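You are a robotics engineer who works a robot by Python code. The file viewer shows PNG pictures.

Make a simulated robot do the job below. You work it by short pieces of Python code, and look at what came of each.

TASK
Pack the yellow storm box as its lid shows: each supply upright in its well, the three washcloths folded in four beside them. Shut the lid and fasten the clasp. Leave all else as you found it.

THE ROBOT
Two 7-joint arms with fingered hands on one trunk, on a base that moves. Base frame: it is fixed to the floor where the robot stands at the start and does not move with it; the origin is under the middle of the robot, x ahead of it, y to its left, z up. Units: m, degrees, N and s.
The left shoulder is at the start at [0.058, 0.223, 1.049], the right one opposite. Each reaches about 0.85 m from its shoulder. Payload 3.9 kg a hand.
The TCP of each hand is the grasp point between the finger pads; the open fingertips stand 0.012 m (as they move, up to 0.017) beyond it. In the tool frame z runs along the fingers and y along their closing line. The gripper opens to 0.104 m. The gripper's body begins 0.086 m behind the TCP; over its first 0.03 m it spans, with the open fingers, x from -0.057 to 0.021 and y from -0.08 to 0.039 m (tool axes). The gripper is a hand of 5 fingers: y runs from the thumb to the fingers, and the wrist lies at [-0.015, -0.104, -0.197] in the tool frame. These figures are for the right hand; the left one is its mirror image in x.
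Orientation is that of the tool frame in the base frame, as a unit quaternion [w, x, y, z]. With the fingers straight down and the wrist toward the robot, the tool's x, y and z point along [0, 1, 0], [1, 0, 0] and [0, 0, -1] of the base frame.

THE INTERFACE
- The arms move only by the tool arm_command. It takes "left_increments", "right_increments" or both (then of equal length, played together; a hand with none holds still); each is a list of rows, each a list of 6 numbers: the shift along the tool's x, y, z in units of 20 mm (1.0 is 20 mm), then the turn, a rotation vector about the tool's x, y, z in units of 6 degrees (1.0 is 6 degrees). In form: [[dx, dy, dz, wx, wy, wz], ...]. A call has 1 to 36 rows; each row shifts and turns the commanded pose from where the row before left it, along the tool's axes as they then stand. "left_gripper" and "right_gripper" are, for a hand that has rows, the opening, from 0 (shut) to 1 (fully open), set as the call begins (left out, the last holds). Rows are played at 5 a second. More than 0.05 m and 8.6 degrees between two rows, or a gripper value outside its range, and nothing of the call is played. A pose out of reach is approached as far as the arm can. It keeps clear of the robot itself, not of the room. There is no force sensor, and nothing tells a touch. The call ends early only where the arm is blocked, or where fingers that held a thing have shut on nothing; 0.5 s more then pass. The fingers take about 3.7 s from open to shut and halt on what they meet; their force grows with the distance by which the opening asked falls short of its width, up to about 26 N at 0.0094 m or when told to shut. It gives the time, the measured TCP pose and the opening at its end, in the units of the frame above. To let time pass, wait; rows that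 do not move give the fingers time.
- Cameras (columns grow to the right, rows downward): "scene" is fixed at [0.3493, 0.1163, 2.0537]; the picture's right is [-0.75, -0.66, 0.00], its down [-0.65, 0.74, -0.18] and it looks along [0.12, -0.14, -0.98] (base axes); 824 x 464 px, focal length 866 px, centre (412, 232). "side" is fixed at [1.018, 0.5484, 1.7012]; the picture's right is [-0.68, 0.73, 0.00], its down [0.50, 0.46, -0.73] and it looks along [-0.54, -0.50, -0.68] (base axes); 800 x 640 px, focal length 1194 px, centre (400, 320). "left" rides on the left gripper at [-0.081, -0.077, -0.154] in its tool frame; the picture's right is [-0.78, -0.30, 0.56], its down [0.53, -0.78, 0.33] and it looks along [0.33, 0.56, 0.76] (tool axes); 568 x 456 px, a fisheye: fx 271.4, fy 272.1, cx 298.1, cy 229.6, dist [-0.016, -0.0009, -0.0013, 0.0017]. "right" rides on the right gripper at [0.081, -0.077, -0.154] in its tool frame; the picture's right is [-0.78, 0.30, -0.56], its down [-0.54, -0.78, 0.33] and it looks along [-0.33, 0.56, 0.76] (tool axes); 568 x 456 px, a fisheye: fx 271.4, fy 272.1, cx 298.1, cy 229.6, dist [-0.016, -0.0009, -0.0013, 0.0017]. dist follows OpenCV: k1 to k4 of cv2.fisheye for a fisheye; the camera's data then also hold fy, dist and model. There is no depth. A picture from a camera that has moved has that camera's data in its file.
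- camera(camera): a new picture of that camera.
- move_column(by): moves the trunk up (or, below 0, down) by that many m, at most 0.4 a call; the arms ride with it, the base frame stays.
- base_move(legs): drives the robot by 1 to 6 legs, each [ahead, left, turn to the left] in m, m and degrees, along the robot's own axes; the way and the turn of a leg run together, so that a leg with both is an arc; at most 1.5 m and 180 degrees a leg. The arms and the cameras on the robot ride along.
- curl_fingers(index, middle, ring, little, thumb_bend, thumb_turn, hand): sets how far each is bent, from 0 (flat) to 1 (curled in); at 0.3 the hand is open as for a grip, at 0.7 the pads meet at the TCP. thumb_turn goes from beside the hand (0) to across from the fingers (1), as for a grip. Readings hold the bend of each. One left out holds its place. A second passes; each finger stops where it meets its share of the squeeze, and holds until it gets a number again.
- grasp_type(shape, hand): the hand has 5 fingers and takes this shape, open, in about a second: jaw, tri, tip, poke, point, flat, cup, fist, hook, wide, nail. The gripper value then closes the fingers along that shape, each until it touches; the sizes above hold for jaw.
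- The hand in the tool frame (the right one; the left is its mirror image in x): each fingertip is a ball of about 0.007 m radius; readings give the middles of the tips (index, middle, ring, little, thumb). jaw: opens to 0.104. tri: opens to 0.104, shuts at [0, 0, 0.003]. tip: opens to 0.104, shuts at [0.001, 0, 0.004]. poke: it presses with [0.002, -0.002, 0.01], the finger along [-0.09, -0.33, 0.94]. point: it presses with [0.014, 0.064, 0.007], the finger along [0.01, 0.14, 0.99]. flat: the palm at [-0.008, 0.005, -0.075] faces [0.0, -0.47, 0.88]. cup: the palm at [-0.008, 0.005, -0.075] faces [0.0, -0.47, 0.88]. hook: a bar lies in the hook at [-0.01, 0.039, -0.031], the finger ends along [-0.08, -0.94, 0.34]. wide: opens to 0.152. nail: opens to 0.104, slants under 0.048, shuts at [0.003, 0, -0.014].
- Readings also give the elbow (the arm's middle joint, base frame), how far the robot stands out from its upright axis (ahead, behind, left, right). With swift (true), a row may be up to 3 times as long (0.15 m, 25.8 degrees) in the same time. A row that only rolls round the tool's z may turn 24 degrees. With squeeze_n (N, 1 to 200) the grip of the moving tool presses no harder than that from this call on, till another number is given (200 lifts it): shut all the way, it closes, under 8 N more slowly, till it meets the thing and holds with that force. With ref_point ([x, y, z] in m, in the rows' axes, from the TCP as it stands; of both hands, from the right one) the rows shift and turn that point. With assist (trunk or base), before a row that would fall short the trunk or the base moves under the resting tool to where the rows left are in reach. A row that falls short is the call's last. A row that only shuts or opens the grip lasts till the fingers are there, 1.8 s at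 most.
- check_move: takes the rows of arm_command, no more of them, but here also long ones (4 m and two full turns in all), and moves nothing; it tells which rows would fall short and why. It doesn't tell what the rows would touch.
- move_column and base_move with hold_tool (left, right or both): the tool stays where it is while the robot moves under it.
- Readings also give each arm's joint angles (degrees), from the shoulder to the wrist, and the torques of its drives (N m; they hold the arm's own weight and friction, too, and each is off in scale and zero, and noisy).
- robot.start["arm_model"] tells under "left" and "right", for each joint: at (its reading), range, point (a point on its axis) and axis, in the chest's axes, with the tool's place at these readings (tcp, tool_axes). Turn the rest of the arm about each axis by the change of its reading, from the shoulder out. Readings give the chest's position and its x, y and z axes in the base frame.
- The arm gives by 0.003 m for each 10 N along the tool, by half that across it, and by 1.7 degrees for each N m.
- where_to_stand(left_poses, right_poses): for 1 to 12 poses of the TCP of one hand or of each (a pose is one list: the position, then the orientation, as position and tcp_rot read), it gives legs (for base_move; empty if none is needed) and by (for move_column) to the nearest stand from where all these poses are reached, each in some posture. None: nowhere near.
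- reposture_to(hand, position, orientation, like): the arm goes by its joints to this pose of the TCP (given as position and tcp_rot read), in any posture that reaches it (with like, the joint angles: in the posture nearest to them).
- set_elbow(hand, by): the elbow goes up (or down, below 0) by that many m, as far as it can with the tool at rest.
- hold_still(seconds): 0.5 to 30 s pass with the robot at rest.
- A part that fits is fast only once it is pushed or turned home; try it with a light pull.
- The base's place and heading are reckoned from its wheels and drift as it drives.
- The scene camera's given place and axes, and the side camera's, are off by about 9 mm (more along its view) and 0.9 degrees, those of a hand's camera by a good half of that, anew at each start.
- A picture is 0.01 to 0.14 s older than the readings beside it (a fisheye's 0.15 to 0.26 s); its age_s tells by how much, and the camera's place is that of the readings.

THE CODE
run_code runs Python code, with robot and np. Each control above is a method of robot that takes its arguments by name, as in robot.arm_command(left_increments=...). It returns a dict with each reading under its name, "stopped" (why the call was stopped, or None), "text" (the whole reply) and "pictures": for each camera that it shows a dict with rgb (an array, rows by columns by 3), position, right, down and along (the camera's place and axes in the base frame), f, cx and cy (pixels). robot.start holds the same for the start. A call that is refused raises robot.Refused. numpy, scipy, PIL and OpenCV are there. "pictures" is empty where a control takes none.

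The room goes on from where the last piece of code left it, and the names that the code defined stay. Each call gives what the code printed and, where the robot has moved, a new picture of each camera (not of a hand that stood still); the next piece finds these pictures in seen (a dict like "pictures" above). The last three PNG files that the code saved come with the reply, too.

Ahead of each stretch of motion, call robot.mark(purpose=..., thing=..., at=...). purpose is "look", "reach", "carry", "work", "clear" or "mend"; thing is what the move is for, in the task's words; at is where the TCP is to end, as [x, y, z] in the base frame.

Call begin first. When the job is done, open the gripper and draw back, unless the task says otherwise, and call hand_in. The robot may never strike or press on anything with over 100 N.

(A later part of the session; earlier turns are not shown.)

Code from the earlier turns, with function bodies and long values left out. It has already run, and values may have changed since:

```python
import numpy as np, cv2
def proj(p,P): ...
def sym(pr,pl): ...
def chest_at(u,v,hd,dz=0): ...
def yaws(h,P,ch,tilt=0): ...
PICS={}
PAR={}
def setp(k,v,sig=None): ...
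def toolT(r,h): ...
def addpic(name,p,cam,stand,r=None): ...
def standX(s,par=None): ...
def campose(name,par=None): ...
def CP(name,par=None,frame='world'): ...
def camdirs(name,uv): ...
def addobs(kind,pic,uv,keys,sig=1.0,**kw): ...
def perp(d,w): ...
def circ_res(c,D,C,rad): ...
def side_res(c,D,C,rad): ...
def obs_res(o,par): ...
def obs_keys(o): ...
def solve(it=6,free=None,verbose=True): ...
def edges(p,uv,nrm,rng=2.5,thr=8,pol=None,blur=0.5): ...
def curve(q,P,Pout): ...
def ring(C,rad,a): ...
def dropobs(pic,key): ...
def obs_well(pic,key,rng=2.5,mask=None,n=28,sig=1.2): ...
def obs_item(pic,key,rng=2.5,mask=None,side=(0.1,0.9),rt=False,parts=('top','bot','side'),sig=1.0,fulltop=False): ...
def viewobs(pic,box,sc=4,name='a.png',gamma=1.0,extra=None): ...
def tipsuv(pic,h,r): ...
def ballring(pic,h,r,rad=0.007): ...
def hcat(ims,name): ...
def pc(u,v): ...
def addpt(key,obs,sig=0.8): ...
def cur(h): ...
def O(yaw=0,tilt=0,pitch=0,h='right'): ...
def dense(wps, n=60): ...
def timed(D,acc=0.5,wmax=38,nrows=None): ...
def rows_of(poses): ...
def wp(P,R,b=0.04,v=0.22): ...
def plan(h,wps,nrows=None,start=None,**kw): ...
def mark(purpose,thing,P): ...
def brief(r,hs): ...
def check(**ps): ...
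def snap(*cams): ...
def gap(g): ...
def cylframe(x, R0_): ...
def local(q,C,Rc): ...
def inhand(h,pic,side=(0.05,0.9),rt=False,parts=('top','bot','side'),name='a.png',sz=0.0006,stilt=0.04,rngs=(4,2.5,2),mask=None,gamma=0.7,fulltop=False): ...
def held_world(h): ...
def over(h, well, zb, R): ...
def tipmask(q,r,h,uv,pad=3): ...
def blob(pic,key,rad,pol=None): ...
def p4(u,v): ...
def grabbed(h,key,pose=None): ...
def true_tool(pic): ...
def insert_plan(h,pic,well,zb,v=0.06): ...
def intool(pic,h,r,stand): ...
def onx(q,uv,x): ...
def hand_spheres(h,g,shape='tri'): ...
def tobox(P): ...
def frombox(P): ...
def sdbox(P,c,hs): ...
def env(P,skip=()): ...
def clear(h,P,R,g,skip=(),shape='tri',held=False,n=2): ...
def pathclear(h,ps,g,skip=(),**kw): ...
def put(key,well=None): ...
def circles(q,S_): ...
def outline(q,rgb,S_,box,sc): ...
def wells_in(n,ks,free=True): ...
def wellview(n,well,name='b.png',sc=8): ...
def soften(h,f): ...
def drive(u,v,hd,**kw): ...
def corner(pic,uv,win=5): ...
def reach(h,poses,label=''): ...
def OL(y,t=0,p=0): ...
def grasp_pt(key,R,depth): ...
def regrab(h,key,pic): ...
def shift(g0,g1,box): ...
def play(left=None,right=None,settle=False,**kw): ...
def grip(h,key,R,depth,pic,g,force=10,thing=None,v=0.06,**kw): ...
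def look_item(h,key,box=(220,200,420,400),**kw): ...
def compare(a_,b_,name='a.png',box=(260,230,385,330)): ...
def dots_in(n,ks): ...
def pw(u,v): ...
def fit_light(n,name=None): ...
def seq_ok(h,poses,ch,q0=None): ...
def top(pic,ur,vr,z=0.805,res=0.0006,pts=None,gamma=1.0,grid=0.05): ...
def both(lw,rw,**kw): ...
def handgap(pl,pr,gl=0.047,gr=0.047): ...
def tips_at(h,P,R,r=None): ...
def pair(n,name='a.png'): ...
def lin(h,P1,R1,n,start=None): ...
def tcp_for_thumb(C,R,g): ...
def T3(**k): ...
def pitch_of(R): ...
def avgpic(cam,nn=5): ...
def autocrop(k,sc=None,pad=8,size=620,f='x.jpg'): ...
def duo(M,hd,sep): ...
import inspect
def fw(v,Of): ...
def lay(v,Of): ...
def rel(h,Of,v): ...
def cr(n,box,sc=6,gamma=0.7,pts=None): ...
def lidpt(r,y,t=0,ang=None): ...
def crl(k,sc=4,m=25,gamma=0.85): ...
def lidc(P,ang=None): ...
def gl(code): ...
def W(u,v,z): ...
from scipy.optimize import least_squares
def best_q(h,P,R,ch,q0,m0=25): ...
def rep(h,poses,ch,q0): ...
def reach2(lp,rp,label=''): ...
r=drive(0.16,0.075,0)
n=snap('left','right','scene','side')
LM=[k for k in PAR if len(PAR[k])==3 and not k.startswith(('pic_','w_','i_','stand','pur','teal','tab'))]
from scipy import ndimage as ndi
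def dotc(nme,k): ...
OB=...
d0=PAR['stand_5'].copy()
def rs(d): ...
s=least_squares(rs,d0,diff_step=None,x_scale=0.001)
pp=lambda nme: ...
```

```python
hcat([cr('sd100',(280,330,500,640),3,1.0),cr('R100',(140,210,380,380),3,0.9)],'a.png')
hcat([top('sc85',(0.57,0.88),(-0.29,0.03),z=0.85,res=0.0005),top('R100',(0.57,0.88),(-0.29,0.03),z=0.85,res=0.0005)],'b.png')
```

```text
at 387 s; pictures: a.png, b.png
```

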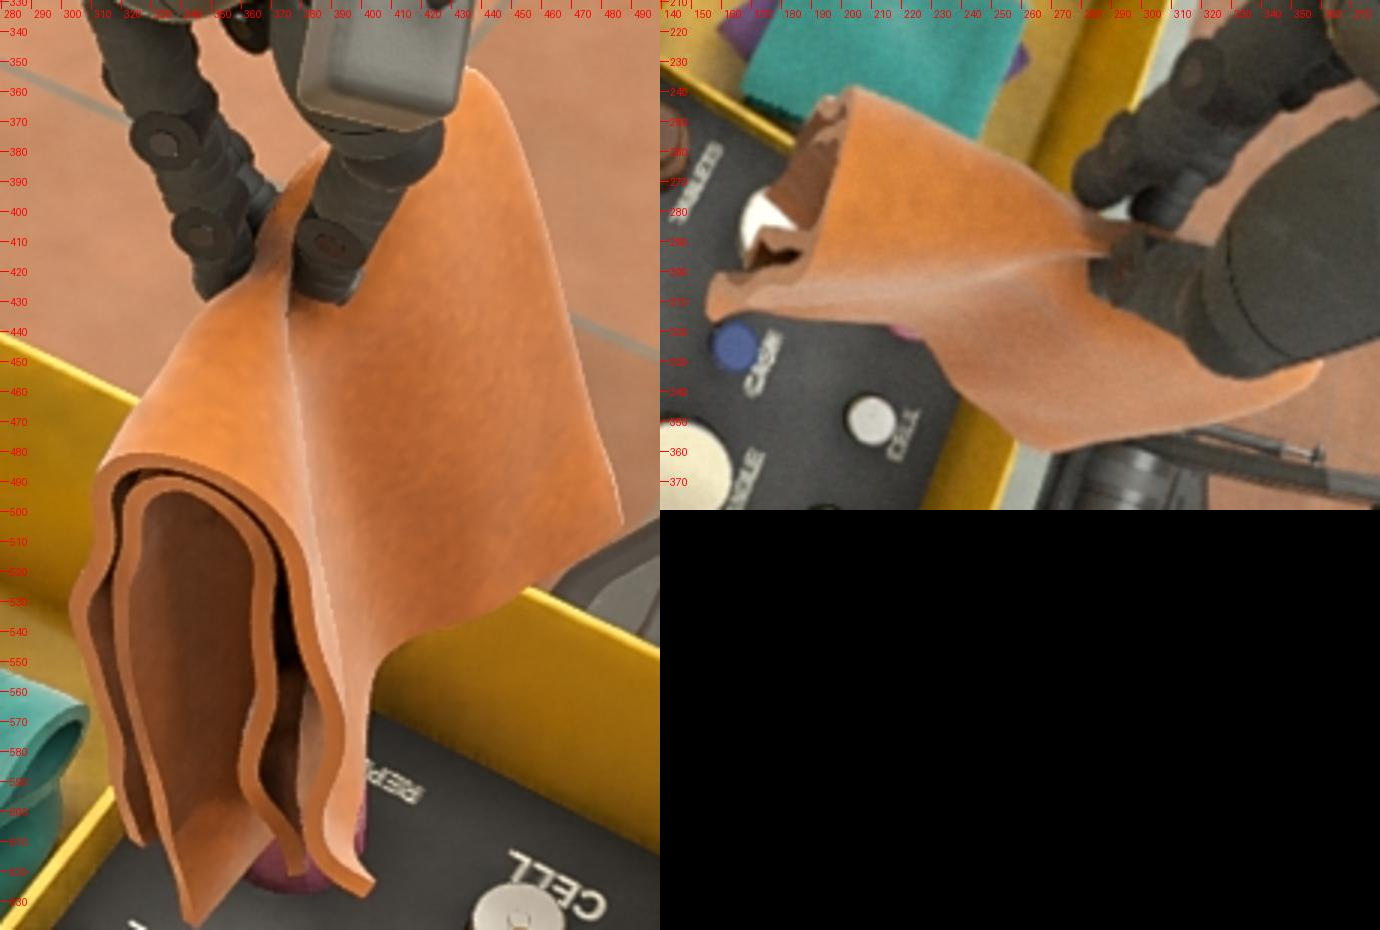

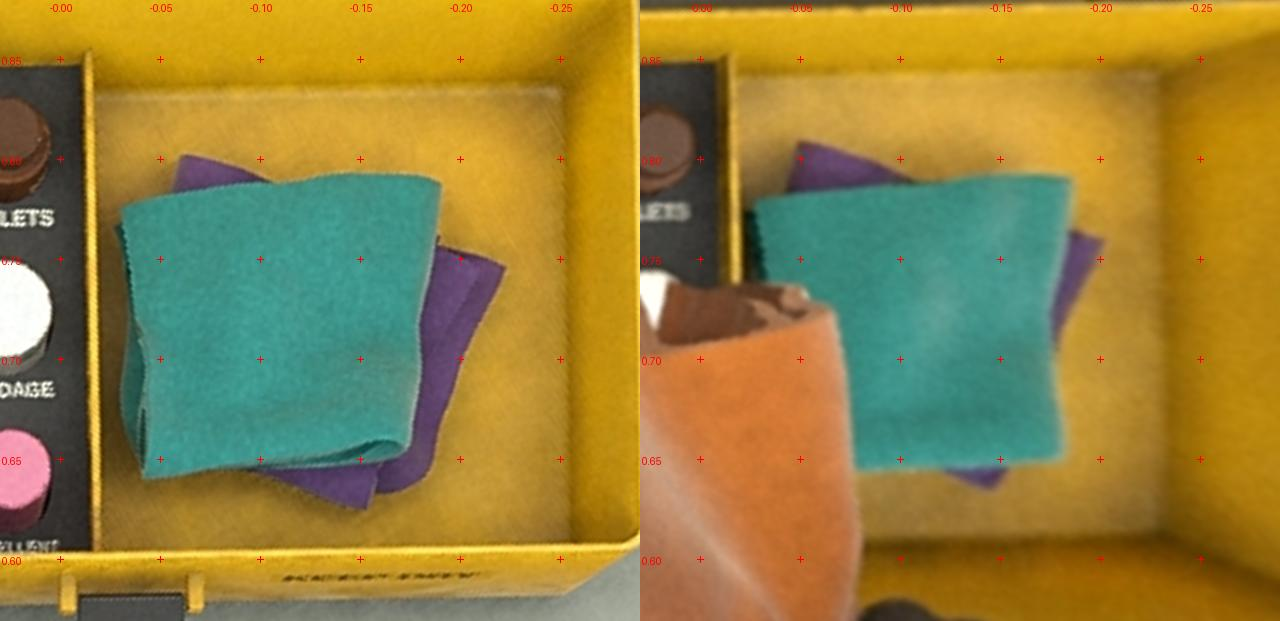

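```python
P0=cur('right')[0]
for k,d in {'near-left outer':dict(sd100=(487,504),R100=(270,360),L100=(560,133)),'far-left outer':dict(sd100=(403,626),R100=(156,314),L100=(476,79)),'far right inner':dict(sd100=(344,638),R100=(171,274)),'far right outer':dict(sd100=(326,611),R100=(190,262)),'top near':dict(sd100=(437,353),R100=(360,331))}.items():
    P,e=T3(**d); print(k,np.round(P-P0,3),np.round(e,3))
print(cr('L100',(460,0,568,150),6,0.8).save('a.png'))
```

```text
near-left outer [-0.07   0.055 -0.125] [0.012 0.006 0.01 ]
far-left outer [ 0.062  0.065 -0.112] [0.011 0.008 0.009]
far right inner [ 0.069  0.021 -0.154] [0.011 0.011]
far right outer [ 0.058 -0.002 -0.152] [0.011 0.011]
top near [-0.097  0.006 -0.028] [0.002 0.002]
None
at 387 s; pictures: a.png
```

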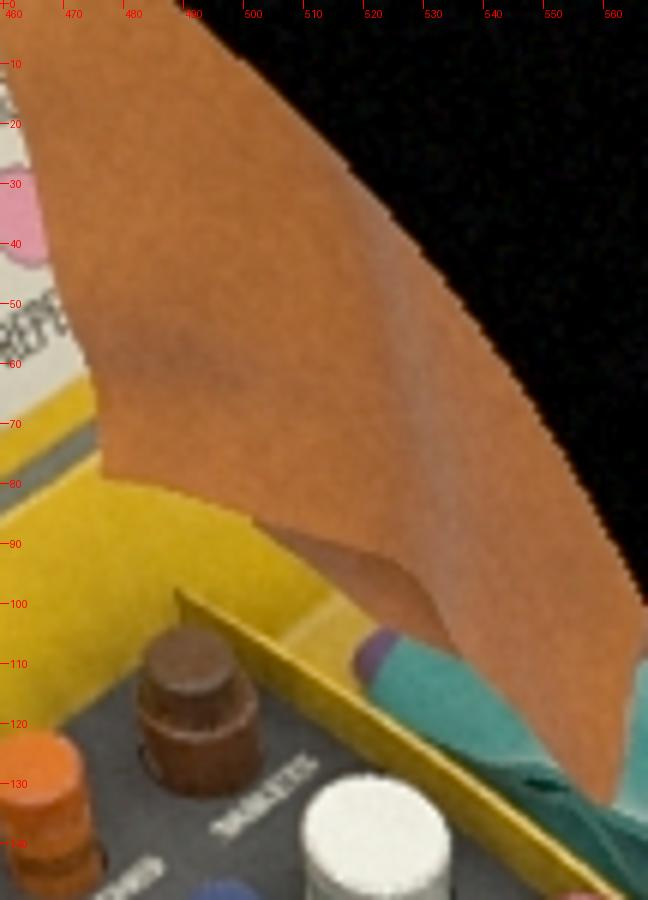

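```python
U=0.722
p1=plan('right',[wp([U-0.005,-0.02,1.10],O(-90),0.04,0.15),wp([U,-0.042,1.04],O(-90),0,0.12)])
p2=plan('right',[wp([U,-0.056,1.005],O(-90),0.015,0.08),wp([U,-0.085,0.983],O(-90,0,1),0.02,0.09),wp([U,-0.125,0.953],O(-90,0,2),0.02,0.10),wp([U,-0.163,0.918],O(-90,0,3),0.02,0.10),wp([U,-0.190,0.888],O(-90,0,3),0,0.08)],start=p1[-1])
print(len(p1),len(p2))
t=check(right=p1+p2[1:])
print(pathclear('right',p1+p2[1:],0.002))
print(clear('right',np.array([U,-0.200,0.889]),O(-90,0,3),0.036))
```

```text
7 14
check: every row is in reach
right fingertips at the last pose, as now bent (base frame): [[0.759, -0.042, 0.884], [0.742, -0.048, 0.884], [0.723, -0.041, 0.954], [0.711, -0.042, 0.958], [0.743, -0.029, 0.885]]
clear mm (row): [(29.9, 'rightw', 19), (58.7, 'lid', 19), (70.4, 'floor', 19), (76.0, 'table', 19), (78.2, 'front', 19), (118.7, 'back', 15)]
None
[(13.2, 'rightw'), (59.1, 'lid')]
at 389 s; pictures: scene, side
```

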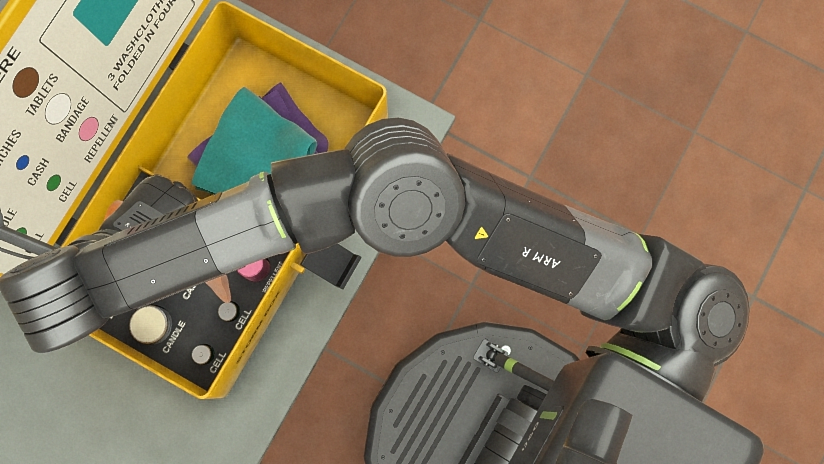

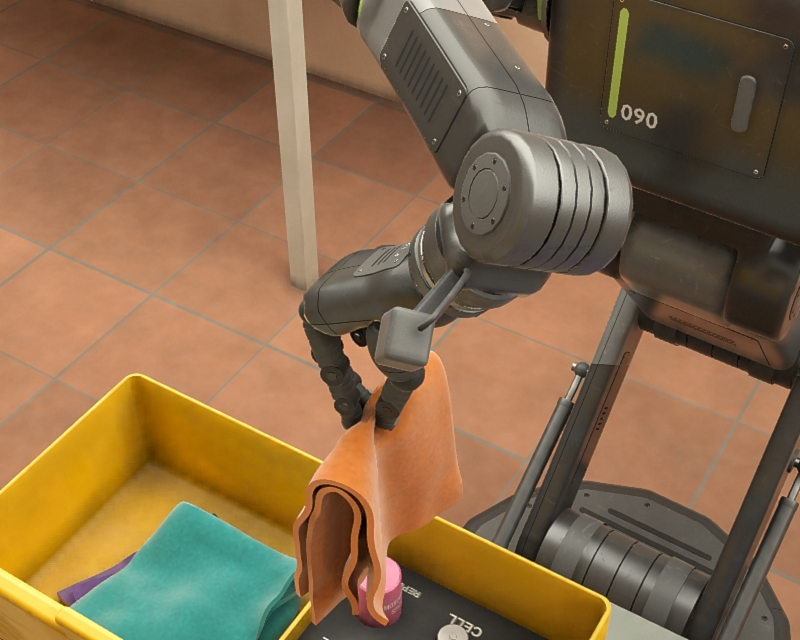

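```python
mark('carry','orange washcloth',p2[-1][0])
r=play(right=p1,settle=True)
n=snap('left','right','scene','side'); pair(n[:2],'a.png')
```

```text
t 390.7 stopped None chest z 1.190
 right [ 0.7216 -0.0401  1.0395] y [ 0.004 -1.     0.004] z [-0.    -0.004 -1.   ] gap 0.0000 J [109.5, 1.5, -117.1, 55.4, -85.9, 106.6, -45.6] elbow [ 0.49 -0.14  1.28]
pics ['L101', 'R101', 'sc101', 'sd101']
at 391 s; pictures: scene, right, side, a.png
```

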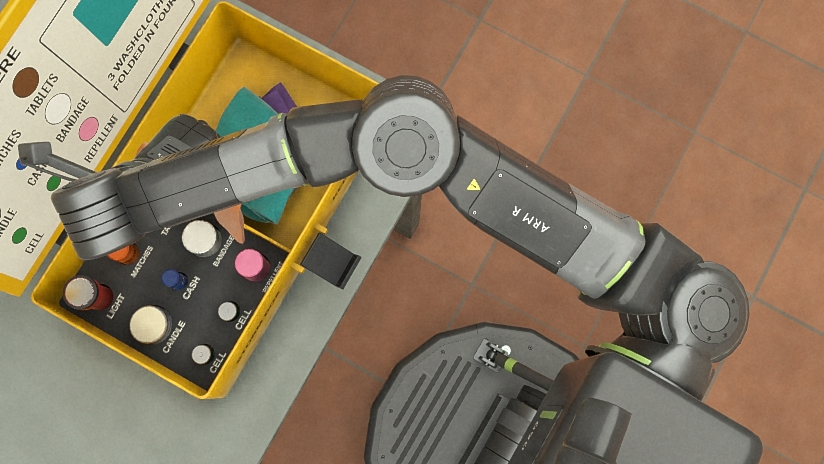

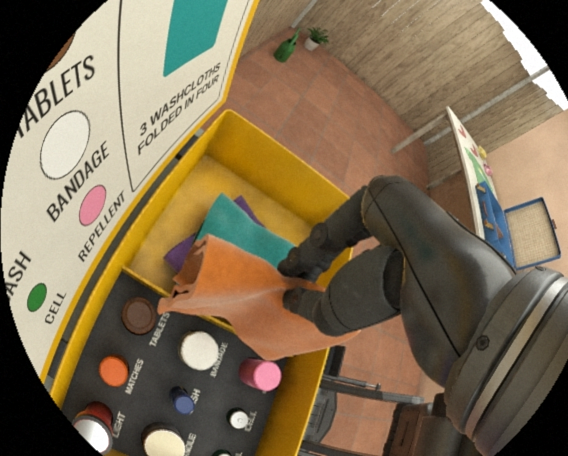

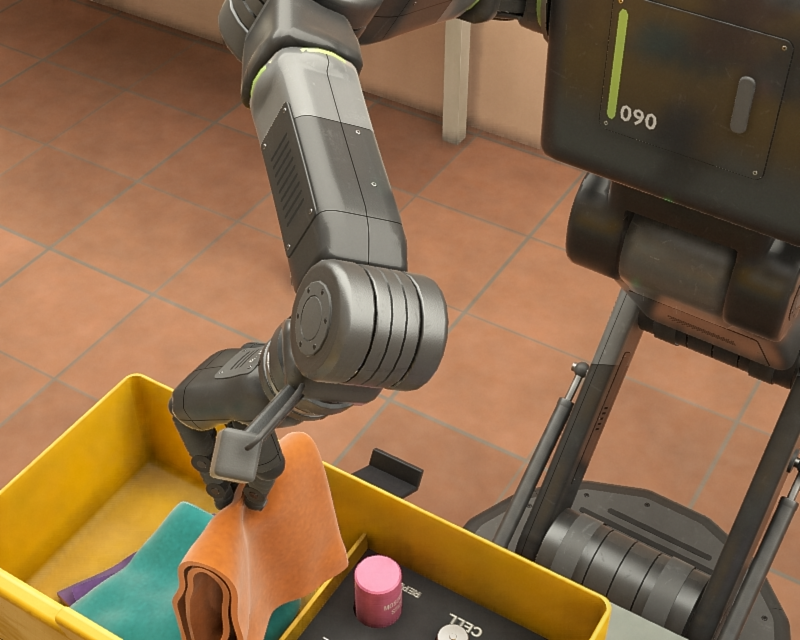

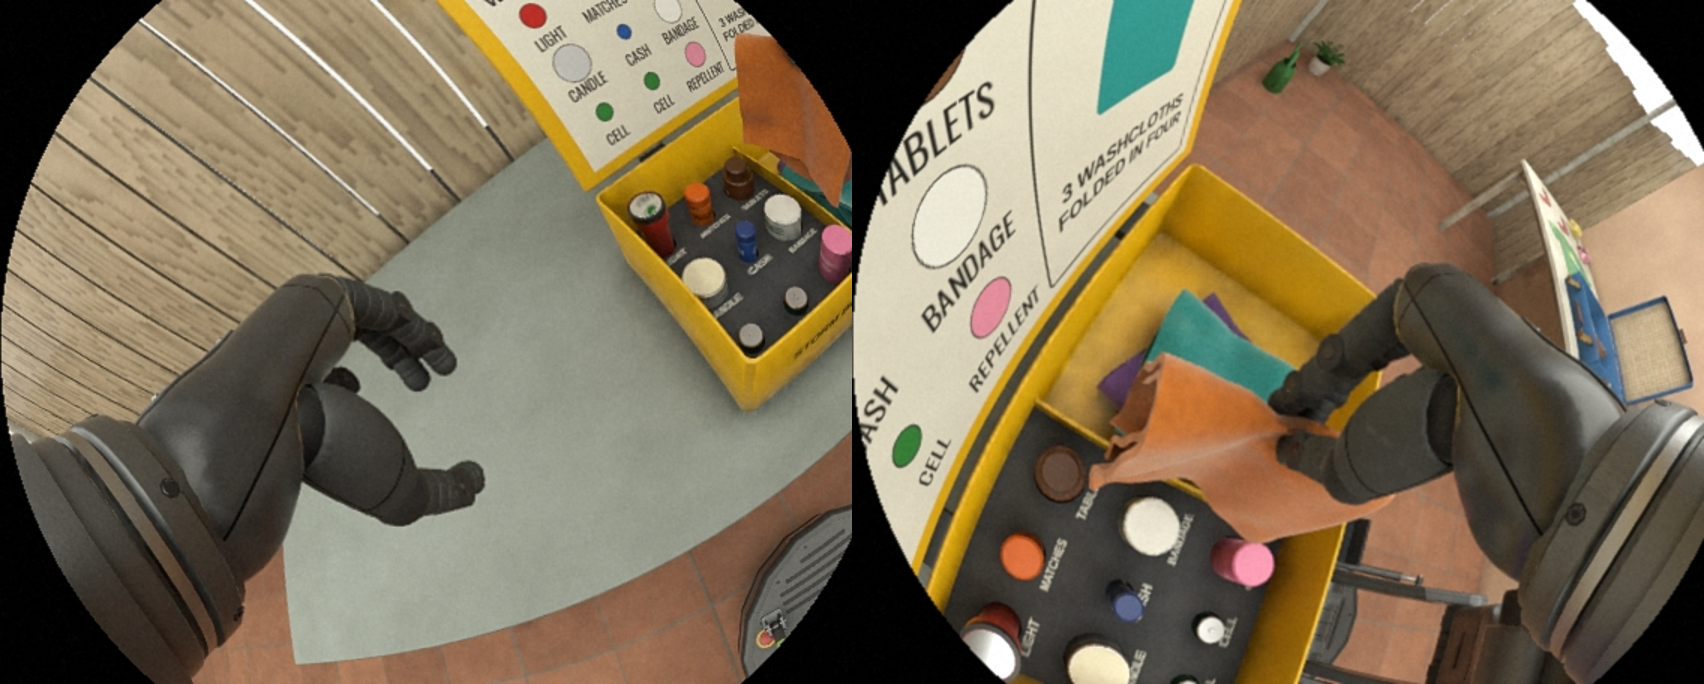

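```python
r=play(right=p2,settle=True)
n=snap('left','right','scene','side'); pair(n[:2],'a.png')
hcat([top(n[1],(0.57,0.88),(-0.29,0.03),z=0.875,res=0.0005),cr(n[3],(0,400,400,640),2,1.0)],'b.png')
```

```text
t 395.4 stopped None chest z 1.190
 right [ 0.7217 -0.1882  0.888 ] y [-0.002 -0.999  0.055] z [ 0.002 -0.055 -0.999] gap 0.0000 J [98.3, 17.6, -126.3, 65.6, -97.7, 90.4, -42.8] elbow [ 0.49 -0.23  1.21]
pics ['L102', 'R102', 'sc102', 'sd102']
at 395 s; pictures: scene, right, side, a.png, b.png
```

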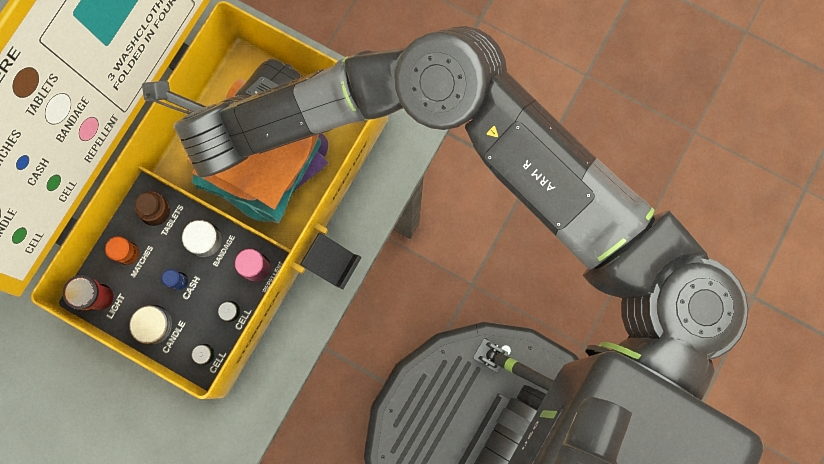

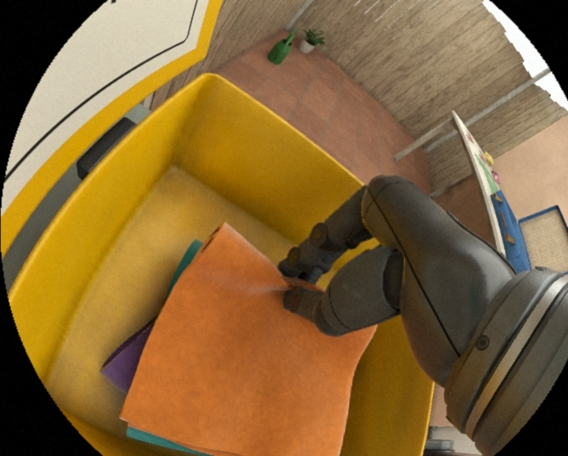

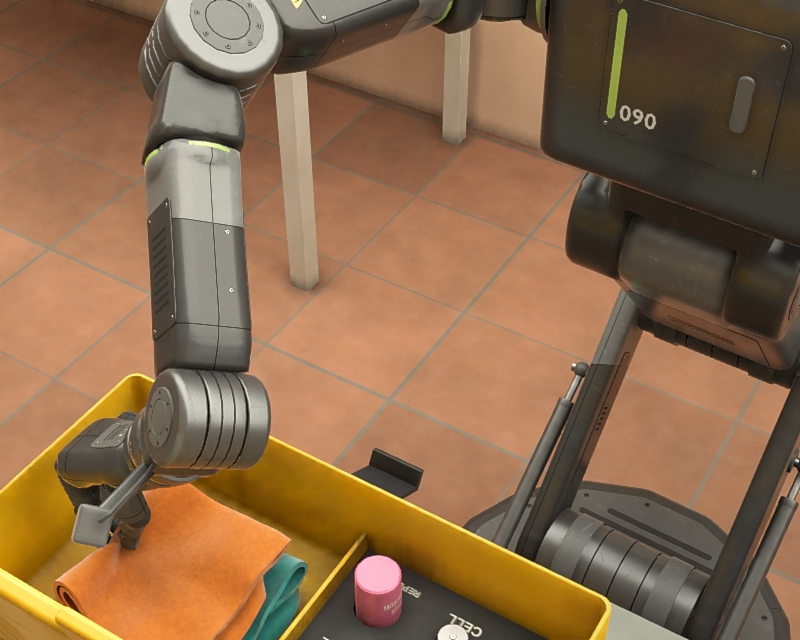

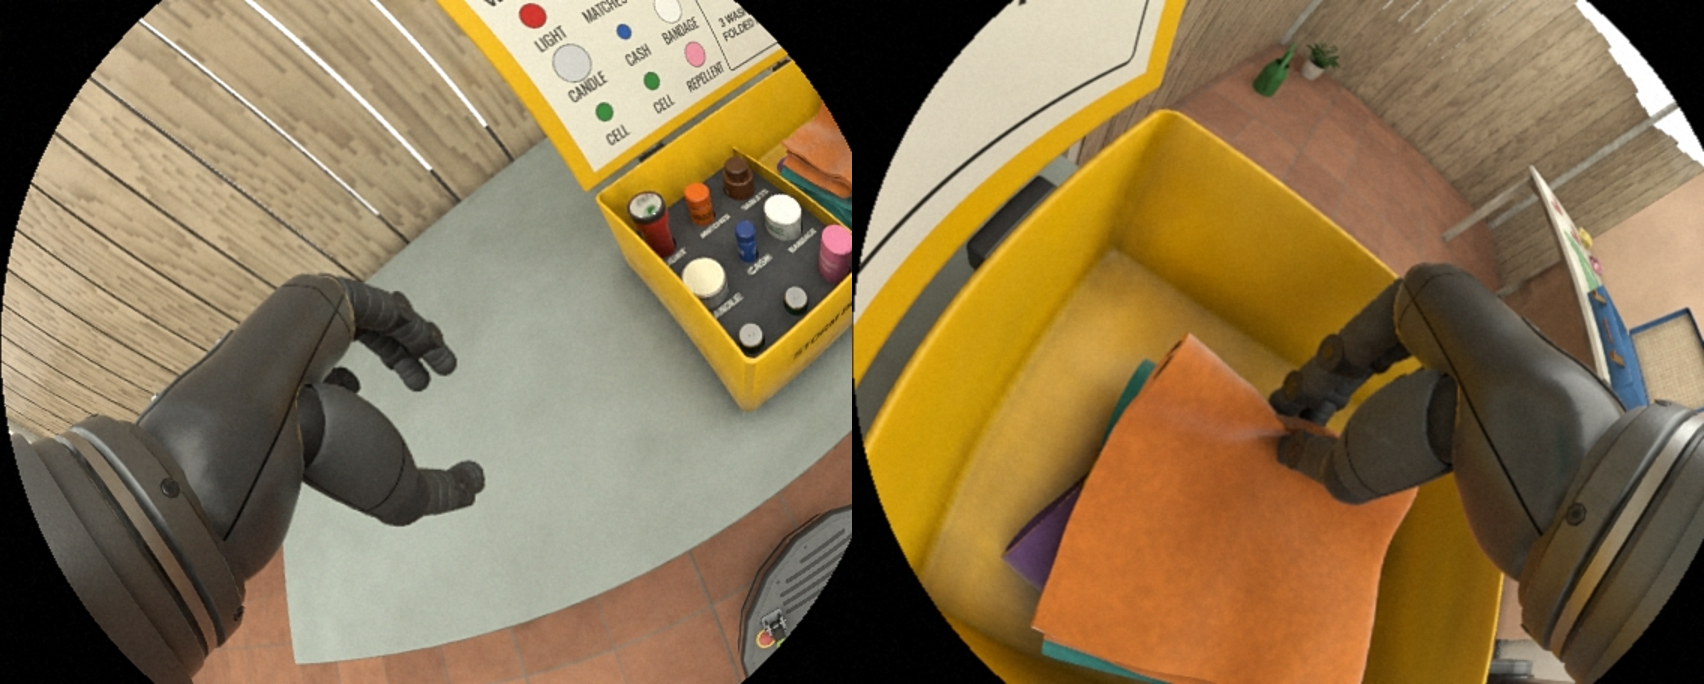

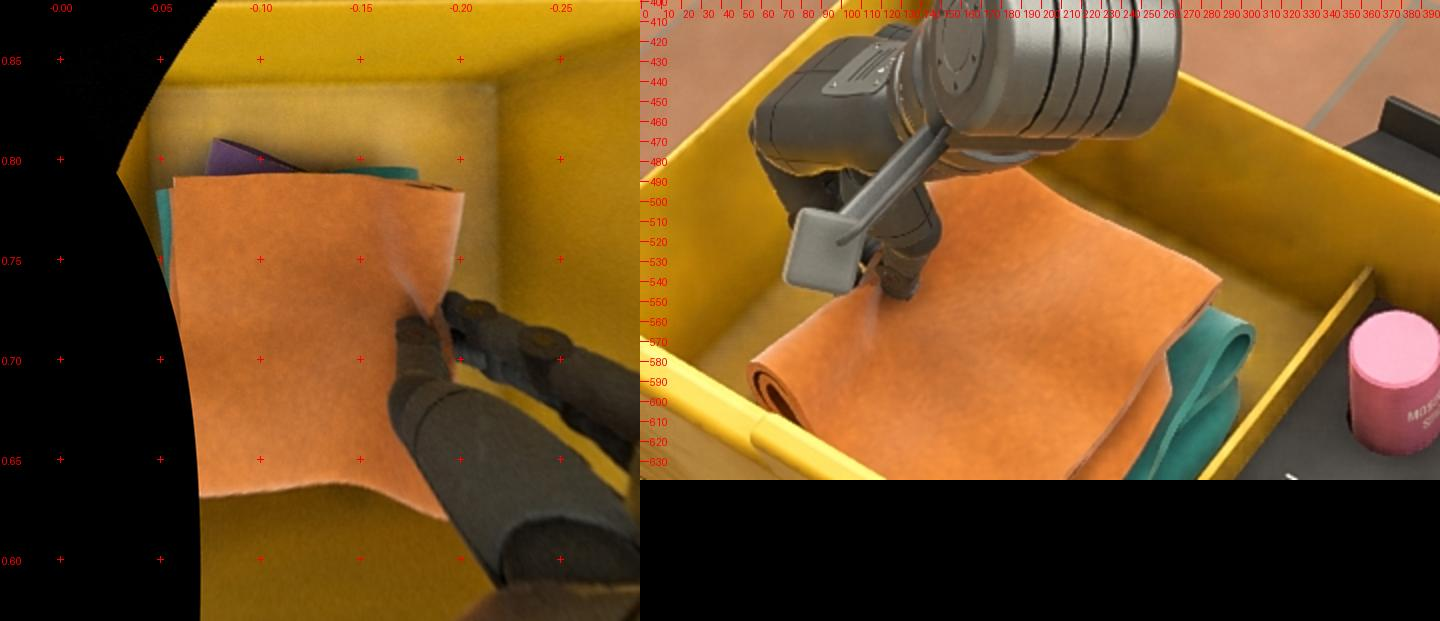

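```python
P0,R0=cur('right')
a=lin('right',[P0[0],P0[1]-0.008,P0[2]+0.001],R0,4)
b=plan('right',[wp([P0[0],P0[1]-0.006,0.93],O(-90,0,2),0.02,0.12),wp([0.705,-0.20,1.01],O(-80,0,0),0,0.16)],start=a[-1])
pr=a+b[1:]
print(pathclear('right',pr,0.036)); t=check(right=pr)
mark('clear','orange washcloth',pr[-1][0])
r=play(right=pr,right_gripper=gap(0.036),settle=True)
n=snap('left','right','scene','side'); pair(n[:2],'a.png')
hcat([top(n[1],(0.57,0.88),(-0.29,0.03),z=0.875,res=0.0005),cr(n[3],(0,400,400,640),2,1.0)],'b.png')
```

```text
clear mm (row): [(17.1, 'rightw', 4), (59.2, 'lid', 1), (69.5, 'floor', 1), (75.1, 'table', 1), (77.9, 'front', 5), (124.7, 'back', 7)]
None
check: every row is in reach
right fingertips at the last pose, as now bent (base frame): [[0.745, -0.056, 1.006], [0.728, -0.064, 1.005], [0.711, -0.064, 1.076], [0.7, -0.068, 1.08], [0.727, -0.046, 1.007]]
t 397.7 stopped None chest z 1.190
 right [ 0.7052 -0.2     1.0101] y [ 0.171 -0.985 -0.003] z [-0.004  0.002 -1.   ] gap 0.0381 J [114.6, 27.4, -124.1, 81.2, -95.5, 93.6, -53.1] elbow [ 0.45 -0.29  1.29]
pics ['L103', 'R103', 'sc103', 'sd103']
at 398 s; pictures: scene, right, side, a.png, b.png
```

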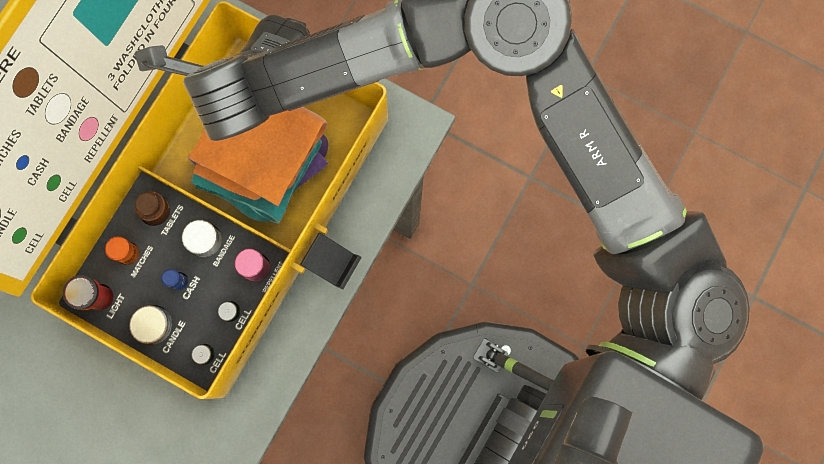

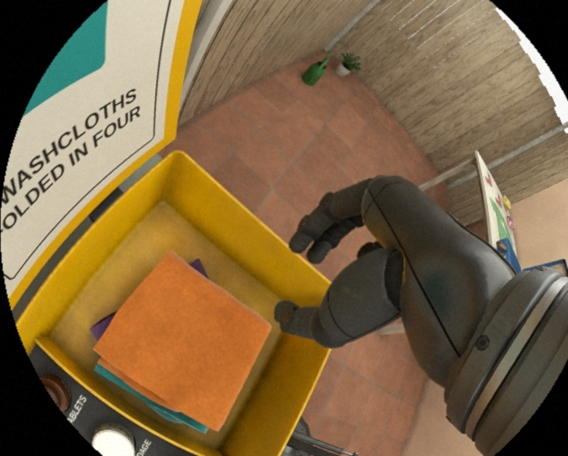

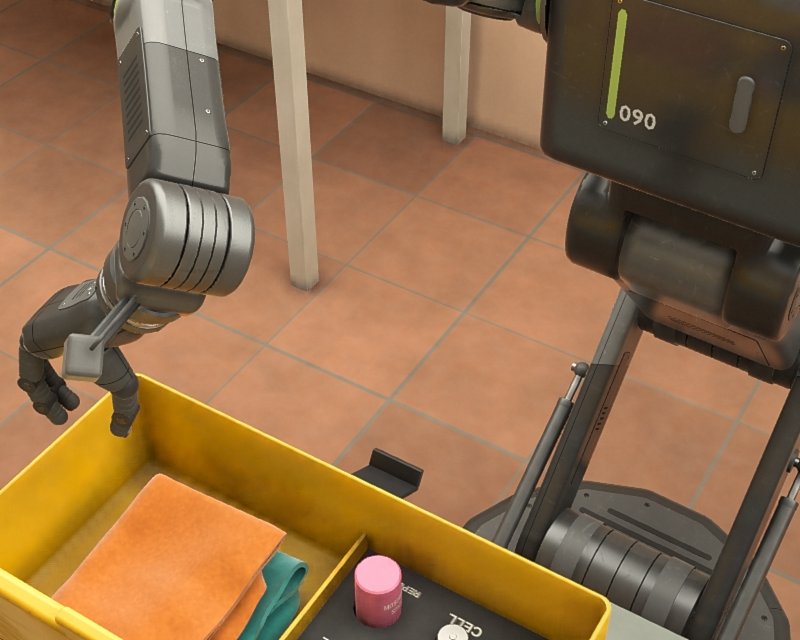

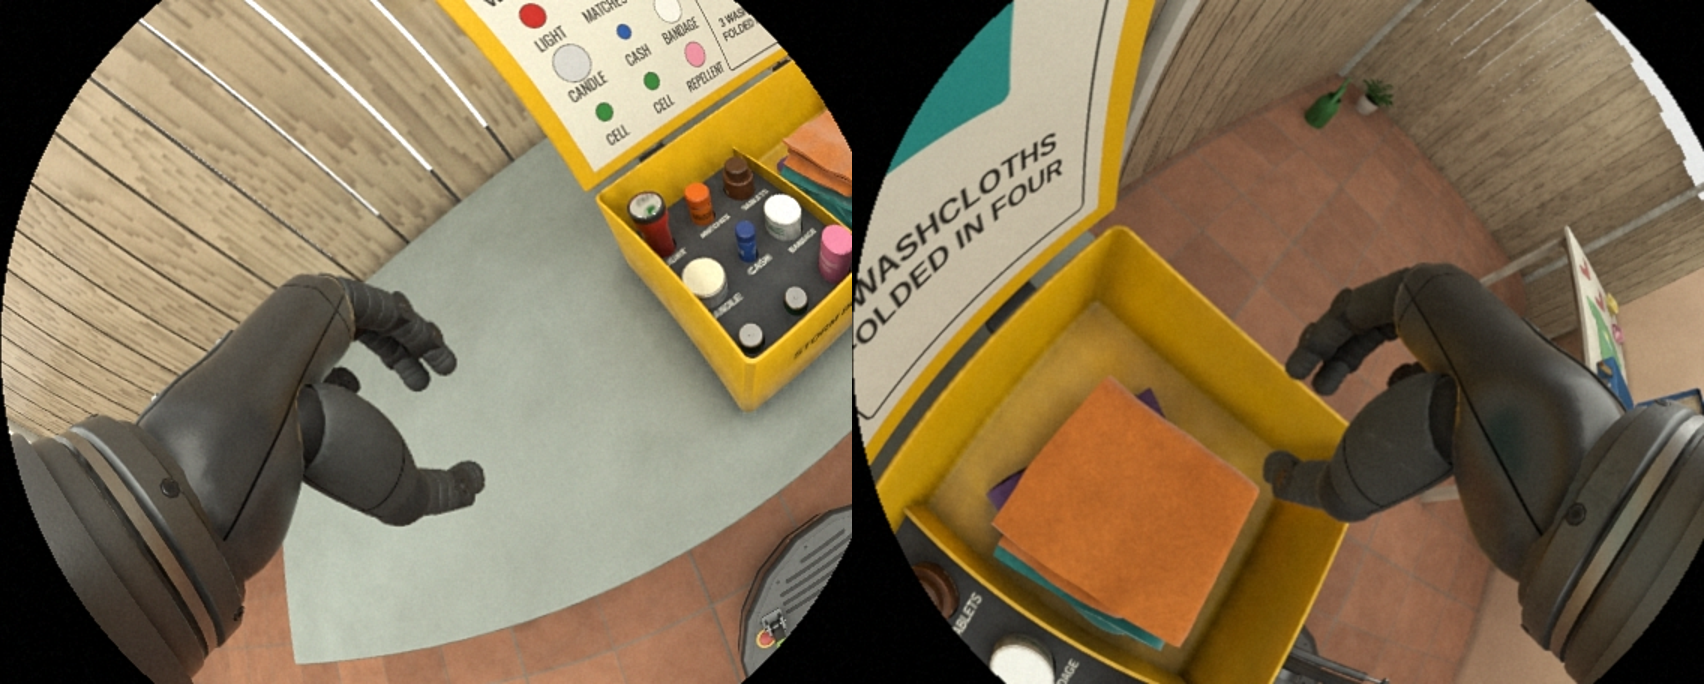

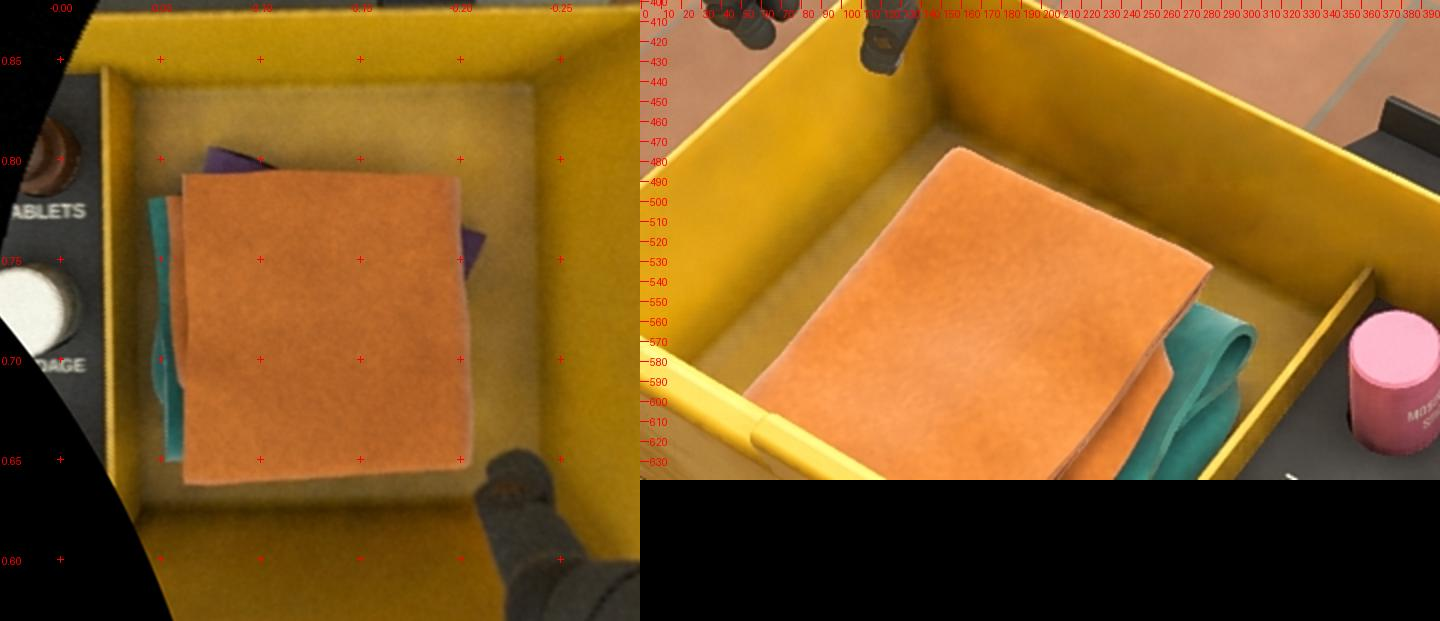

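```python
hcat([cr('sc103',(180,95,340,235),5,0.9),cr('L103',(505,70,568,160),8,0.8)],'a.png')
hcat([cr('R103',(80,320,240,445),5,0.8),cr('sd103',(190,510,320,640),5,0.9)],'b.png')
for k,d in {'NL':dict(R103=(218.5,430),sd103=(287,533),sc103=(279,205)),'NR':dict(R103=(271,326),sd103=(160,474),sc103=(326,122)),'FL':dict(R103=(93.5,349),sc103=(189,157))}.items():
    print(k,T3(**d))
```

```text
NL (array([ 0.6424, -0.0633,  0.8855]), array([0.002 , 0.002 , 0.0014]))
NR (array([ 0.6494, -0.1982,  0.8835]), array([0.0031, 0.0023, 0.0012]))
FL (array([ 0.7928, -0.06  ,  0.868 ]), array([0.0005, 0.0005]))
at 398 s; pictures: a.png, b.png
```

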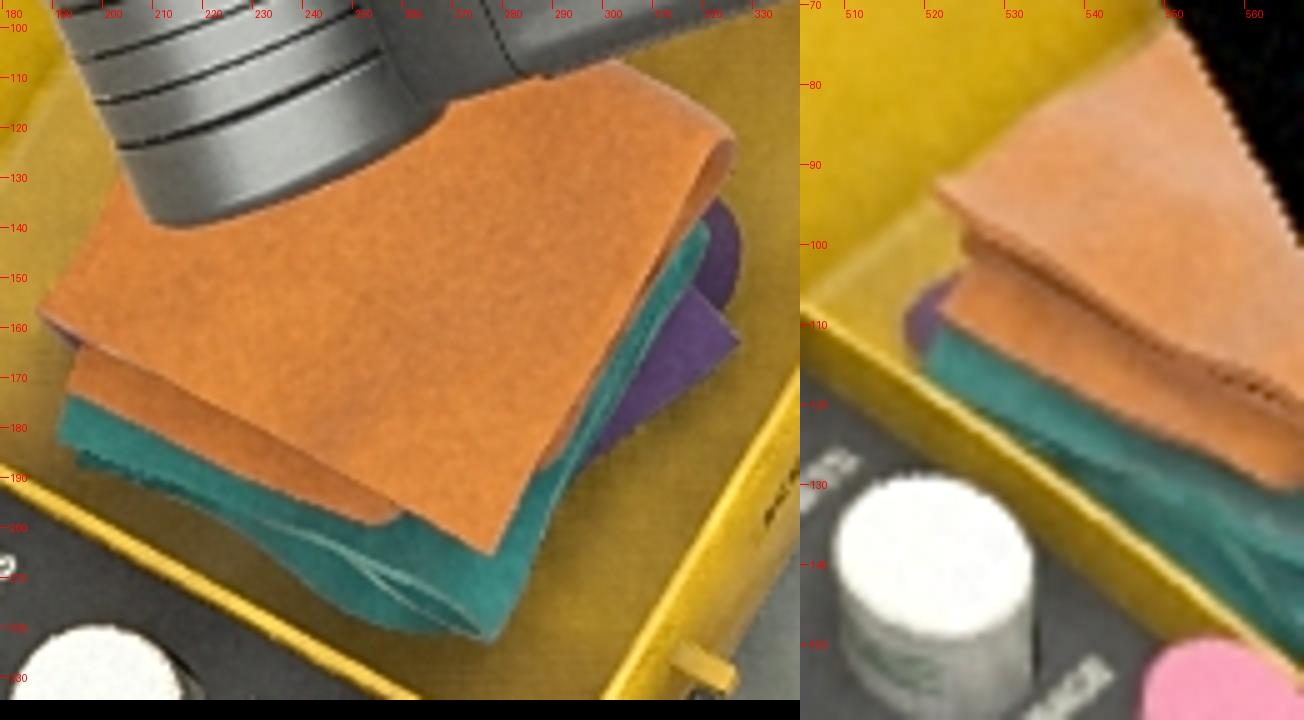

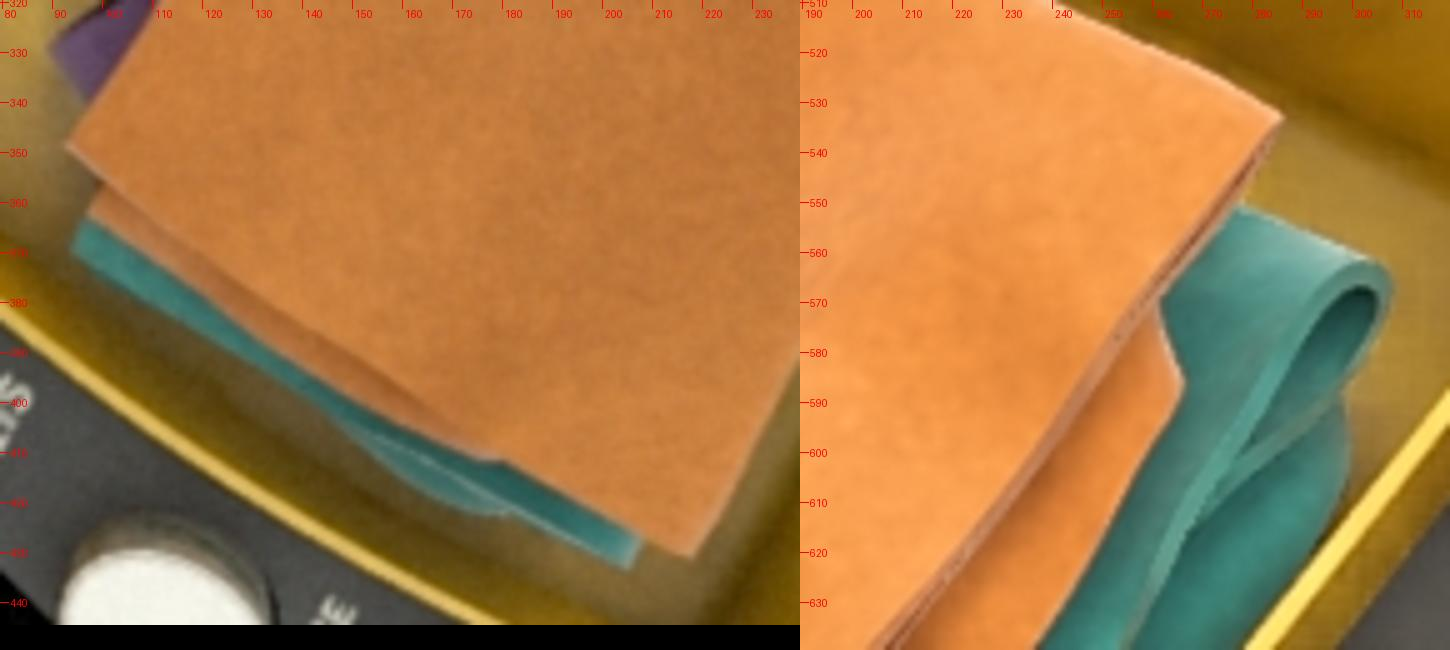

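```python
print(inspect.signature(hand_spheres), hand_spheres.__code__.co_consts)
S=hand_spheres('left',0.03) if 'h' in inspect.signature(hand_spheres).parameters else None
print(type(S), [np.shape(x) for x in S] if isinstance(S,tuple) else np.shape(S))
print(np.round(S,3) if not isinstance(S,tuple) else np.round(np.c_[S[0],S[1]],3))
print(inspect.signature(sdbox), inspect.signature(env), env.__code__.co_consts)
hcat([cr('sd103',(0,540,160,640),6,1.0),cr('R99',(280,0,380,130),5,1.0)],'a.png')
```

```text
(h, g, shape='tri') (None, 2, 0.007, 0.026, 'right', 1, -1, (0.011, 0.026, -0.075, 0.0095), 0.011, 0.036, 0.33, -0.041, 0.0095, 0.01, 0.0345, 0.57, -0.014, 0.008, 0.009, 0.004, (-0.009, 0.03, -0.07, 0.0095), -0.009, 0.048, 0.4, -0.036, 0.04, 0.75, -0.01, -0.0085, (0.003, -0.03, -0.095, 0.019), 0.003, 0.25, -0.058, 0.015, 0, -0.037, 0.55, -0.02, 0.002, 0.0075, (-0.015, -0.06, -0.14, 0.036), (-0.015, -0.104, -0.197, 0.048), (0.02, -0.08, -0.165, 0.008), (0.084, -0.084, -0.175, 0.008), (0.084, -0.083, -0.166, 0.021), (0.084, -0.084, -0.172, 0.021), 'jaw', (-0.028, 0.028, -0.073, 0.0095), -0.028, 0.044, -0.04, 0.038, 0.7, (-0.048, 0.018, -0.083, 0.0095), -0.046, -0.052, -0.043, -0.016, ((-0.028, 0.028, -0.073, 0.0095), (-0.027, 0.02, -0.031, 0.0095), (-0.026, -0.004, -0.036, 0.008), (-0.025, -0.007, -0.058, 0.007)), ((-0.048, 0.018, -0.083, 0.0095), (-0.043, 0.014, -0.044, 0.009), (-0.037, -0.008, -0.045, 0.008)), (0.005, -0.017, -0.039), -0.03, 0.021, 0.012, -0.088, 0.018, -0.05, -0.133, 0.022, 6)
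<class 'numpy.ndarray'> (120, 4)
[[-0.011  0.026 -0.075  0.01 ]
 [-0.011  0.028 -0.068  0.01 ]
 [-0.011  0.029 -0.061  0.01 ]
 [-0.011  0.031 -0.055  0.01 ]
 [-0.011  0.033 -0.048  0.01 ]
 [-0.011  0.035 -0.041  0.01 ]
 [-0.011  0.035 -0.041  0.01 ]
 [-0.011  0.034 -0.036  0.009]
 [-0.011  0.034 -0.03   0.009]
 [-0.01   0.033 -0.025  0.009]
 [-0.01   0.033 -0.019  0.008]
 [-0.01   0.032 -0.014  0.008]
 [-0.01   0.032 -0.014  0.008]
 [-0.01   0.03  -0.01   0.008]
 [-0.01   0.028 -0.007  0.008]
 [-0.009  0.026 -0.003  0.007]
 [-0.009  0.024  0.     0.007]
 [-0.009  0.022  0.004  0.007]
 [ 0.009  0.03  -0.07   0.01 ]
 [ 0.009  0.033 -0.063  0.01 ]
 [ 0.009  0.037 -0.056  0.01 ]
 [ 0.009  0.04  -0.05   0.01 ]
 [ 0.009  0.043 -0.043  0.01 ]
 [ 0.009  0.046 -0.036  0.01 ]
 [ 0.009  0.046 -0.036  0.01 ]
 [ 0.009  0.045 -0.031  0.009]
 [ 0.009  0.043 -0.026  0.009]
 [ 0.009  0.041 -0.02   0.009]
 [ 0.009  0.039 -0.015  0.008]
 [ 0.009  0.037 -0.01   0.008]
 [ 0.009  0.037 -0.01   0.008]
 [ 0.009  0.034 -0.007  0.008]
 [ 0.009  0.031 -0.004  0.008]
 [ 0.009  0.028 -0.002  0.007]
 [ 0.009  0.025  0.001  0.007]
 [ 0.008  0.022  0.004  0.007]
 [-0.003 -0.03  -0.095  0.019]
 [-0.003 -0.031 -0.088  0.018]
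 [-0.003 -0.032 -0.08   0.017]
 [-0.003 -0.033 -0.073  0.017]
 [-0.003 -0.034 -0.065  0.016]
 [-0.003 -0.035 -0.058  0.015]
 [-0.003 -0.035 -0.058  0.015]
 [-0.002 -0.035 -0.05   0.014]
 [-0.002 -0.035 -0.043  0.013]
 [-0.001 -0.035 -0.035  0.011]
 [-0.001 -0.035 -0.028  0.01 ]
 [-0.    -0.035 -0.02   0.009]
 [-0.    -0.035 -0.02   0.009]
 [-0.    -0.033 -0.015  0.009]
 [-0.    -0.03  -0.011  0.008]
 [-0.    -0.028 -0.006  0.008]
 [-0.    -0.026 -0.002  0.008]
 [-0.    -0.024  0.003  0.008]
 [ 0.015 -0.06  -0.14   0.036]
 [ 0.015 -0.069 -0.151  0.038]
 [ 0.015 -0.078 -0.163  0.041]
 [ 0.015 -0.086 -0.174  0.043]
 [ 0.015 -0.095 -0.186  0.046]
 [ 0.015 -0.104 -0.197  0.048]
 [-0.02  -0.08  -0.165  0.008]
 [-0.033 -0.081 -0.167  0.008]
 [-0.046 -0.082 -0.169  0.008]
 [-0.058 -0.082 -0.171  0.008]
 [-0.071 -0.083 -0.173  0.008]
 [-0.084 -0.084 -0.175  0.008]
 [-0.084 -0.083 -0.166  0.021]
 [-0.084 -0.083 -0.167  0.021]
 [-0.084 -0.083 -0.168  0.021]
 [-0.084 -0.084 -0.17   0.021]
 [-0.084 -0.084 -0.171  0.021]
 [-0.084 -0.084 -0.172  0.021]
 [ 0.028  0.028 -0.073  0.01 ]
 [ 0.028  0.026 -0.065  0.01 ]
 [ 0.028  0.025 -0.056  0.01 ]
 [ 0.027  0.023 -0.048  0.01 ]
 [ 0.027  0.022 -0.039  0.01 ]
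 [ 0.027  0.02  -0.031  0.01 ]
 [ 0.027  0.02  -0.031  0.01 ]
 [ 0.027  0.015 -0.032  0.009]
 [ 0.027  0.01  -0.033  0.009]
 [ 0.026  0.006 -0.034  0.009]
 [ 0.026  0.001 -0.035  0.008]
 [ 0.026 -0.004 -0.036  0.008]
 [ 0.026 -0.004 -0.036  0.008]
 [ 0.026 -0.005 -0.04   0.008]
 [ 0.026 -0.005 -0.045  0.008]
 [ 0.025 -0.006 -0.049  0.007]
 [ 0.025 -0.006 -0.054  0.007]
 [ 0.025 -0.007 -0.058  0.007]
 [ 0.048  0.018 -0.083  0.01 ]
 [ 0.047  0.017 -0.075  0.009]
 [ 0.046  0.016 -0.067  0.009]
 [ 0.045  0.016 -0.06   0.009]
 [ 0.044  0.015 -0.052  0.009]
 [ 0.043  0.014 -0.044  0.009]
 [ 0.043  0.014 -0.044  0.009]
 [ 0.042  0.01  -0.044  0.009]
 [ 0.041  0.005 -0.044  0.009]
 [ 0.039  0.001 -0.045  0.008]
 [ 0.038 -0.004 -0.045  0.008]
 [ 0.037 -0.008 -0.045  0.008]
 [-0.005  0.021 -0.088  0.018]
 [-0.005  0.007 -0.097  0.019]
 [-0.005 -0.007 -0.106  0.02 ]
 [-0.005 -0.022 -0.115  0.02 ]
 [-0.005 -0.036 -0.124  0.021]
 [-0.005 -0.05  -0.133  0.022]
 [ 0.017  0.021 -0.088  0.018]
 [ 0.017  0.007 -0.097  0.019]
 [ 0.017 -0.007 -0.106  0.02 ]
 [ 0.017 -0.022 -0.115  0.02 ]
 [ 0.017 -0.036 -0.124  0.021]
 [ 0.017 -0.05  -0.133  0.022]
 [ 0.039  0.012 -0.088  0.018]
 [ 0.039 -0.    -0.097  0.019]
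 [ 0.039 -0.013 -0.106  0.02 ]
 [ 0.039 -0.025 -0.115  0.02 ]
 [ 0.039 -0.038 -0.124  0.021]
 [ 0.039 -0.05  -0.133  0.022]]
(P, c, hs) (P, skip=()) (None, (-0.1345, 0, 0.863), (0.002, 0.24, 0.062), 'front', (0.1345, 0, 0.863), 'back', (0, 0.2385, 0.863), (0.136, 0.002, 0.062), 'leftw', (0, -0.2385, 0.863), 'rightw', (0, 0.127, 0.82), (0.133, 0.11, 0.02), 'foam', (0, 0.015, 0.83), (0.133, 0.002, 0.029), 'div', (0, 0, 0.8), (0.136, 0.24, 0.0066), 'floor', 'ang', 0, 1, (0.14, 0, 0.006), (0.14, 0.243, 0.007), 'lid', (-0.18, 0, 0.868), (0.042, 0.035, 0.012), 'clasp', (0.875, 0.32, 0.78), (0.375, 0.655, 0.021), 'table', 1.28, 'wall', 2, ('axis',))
at 398 s; pictures: a.png
```

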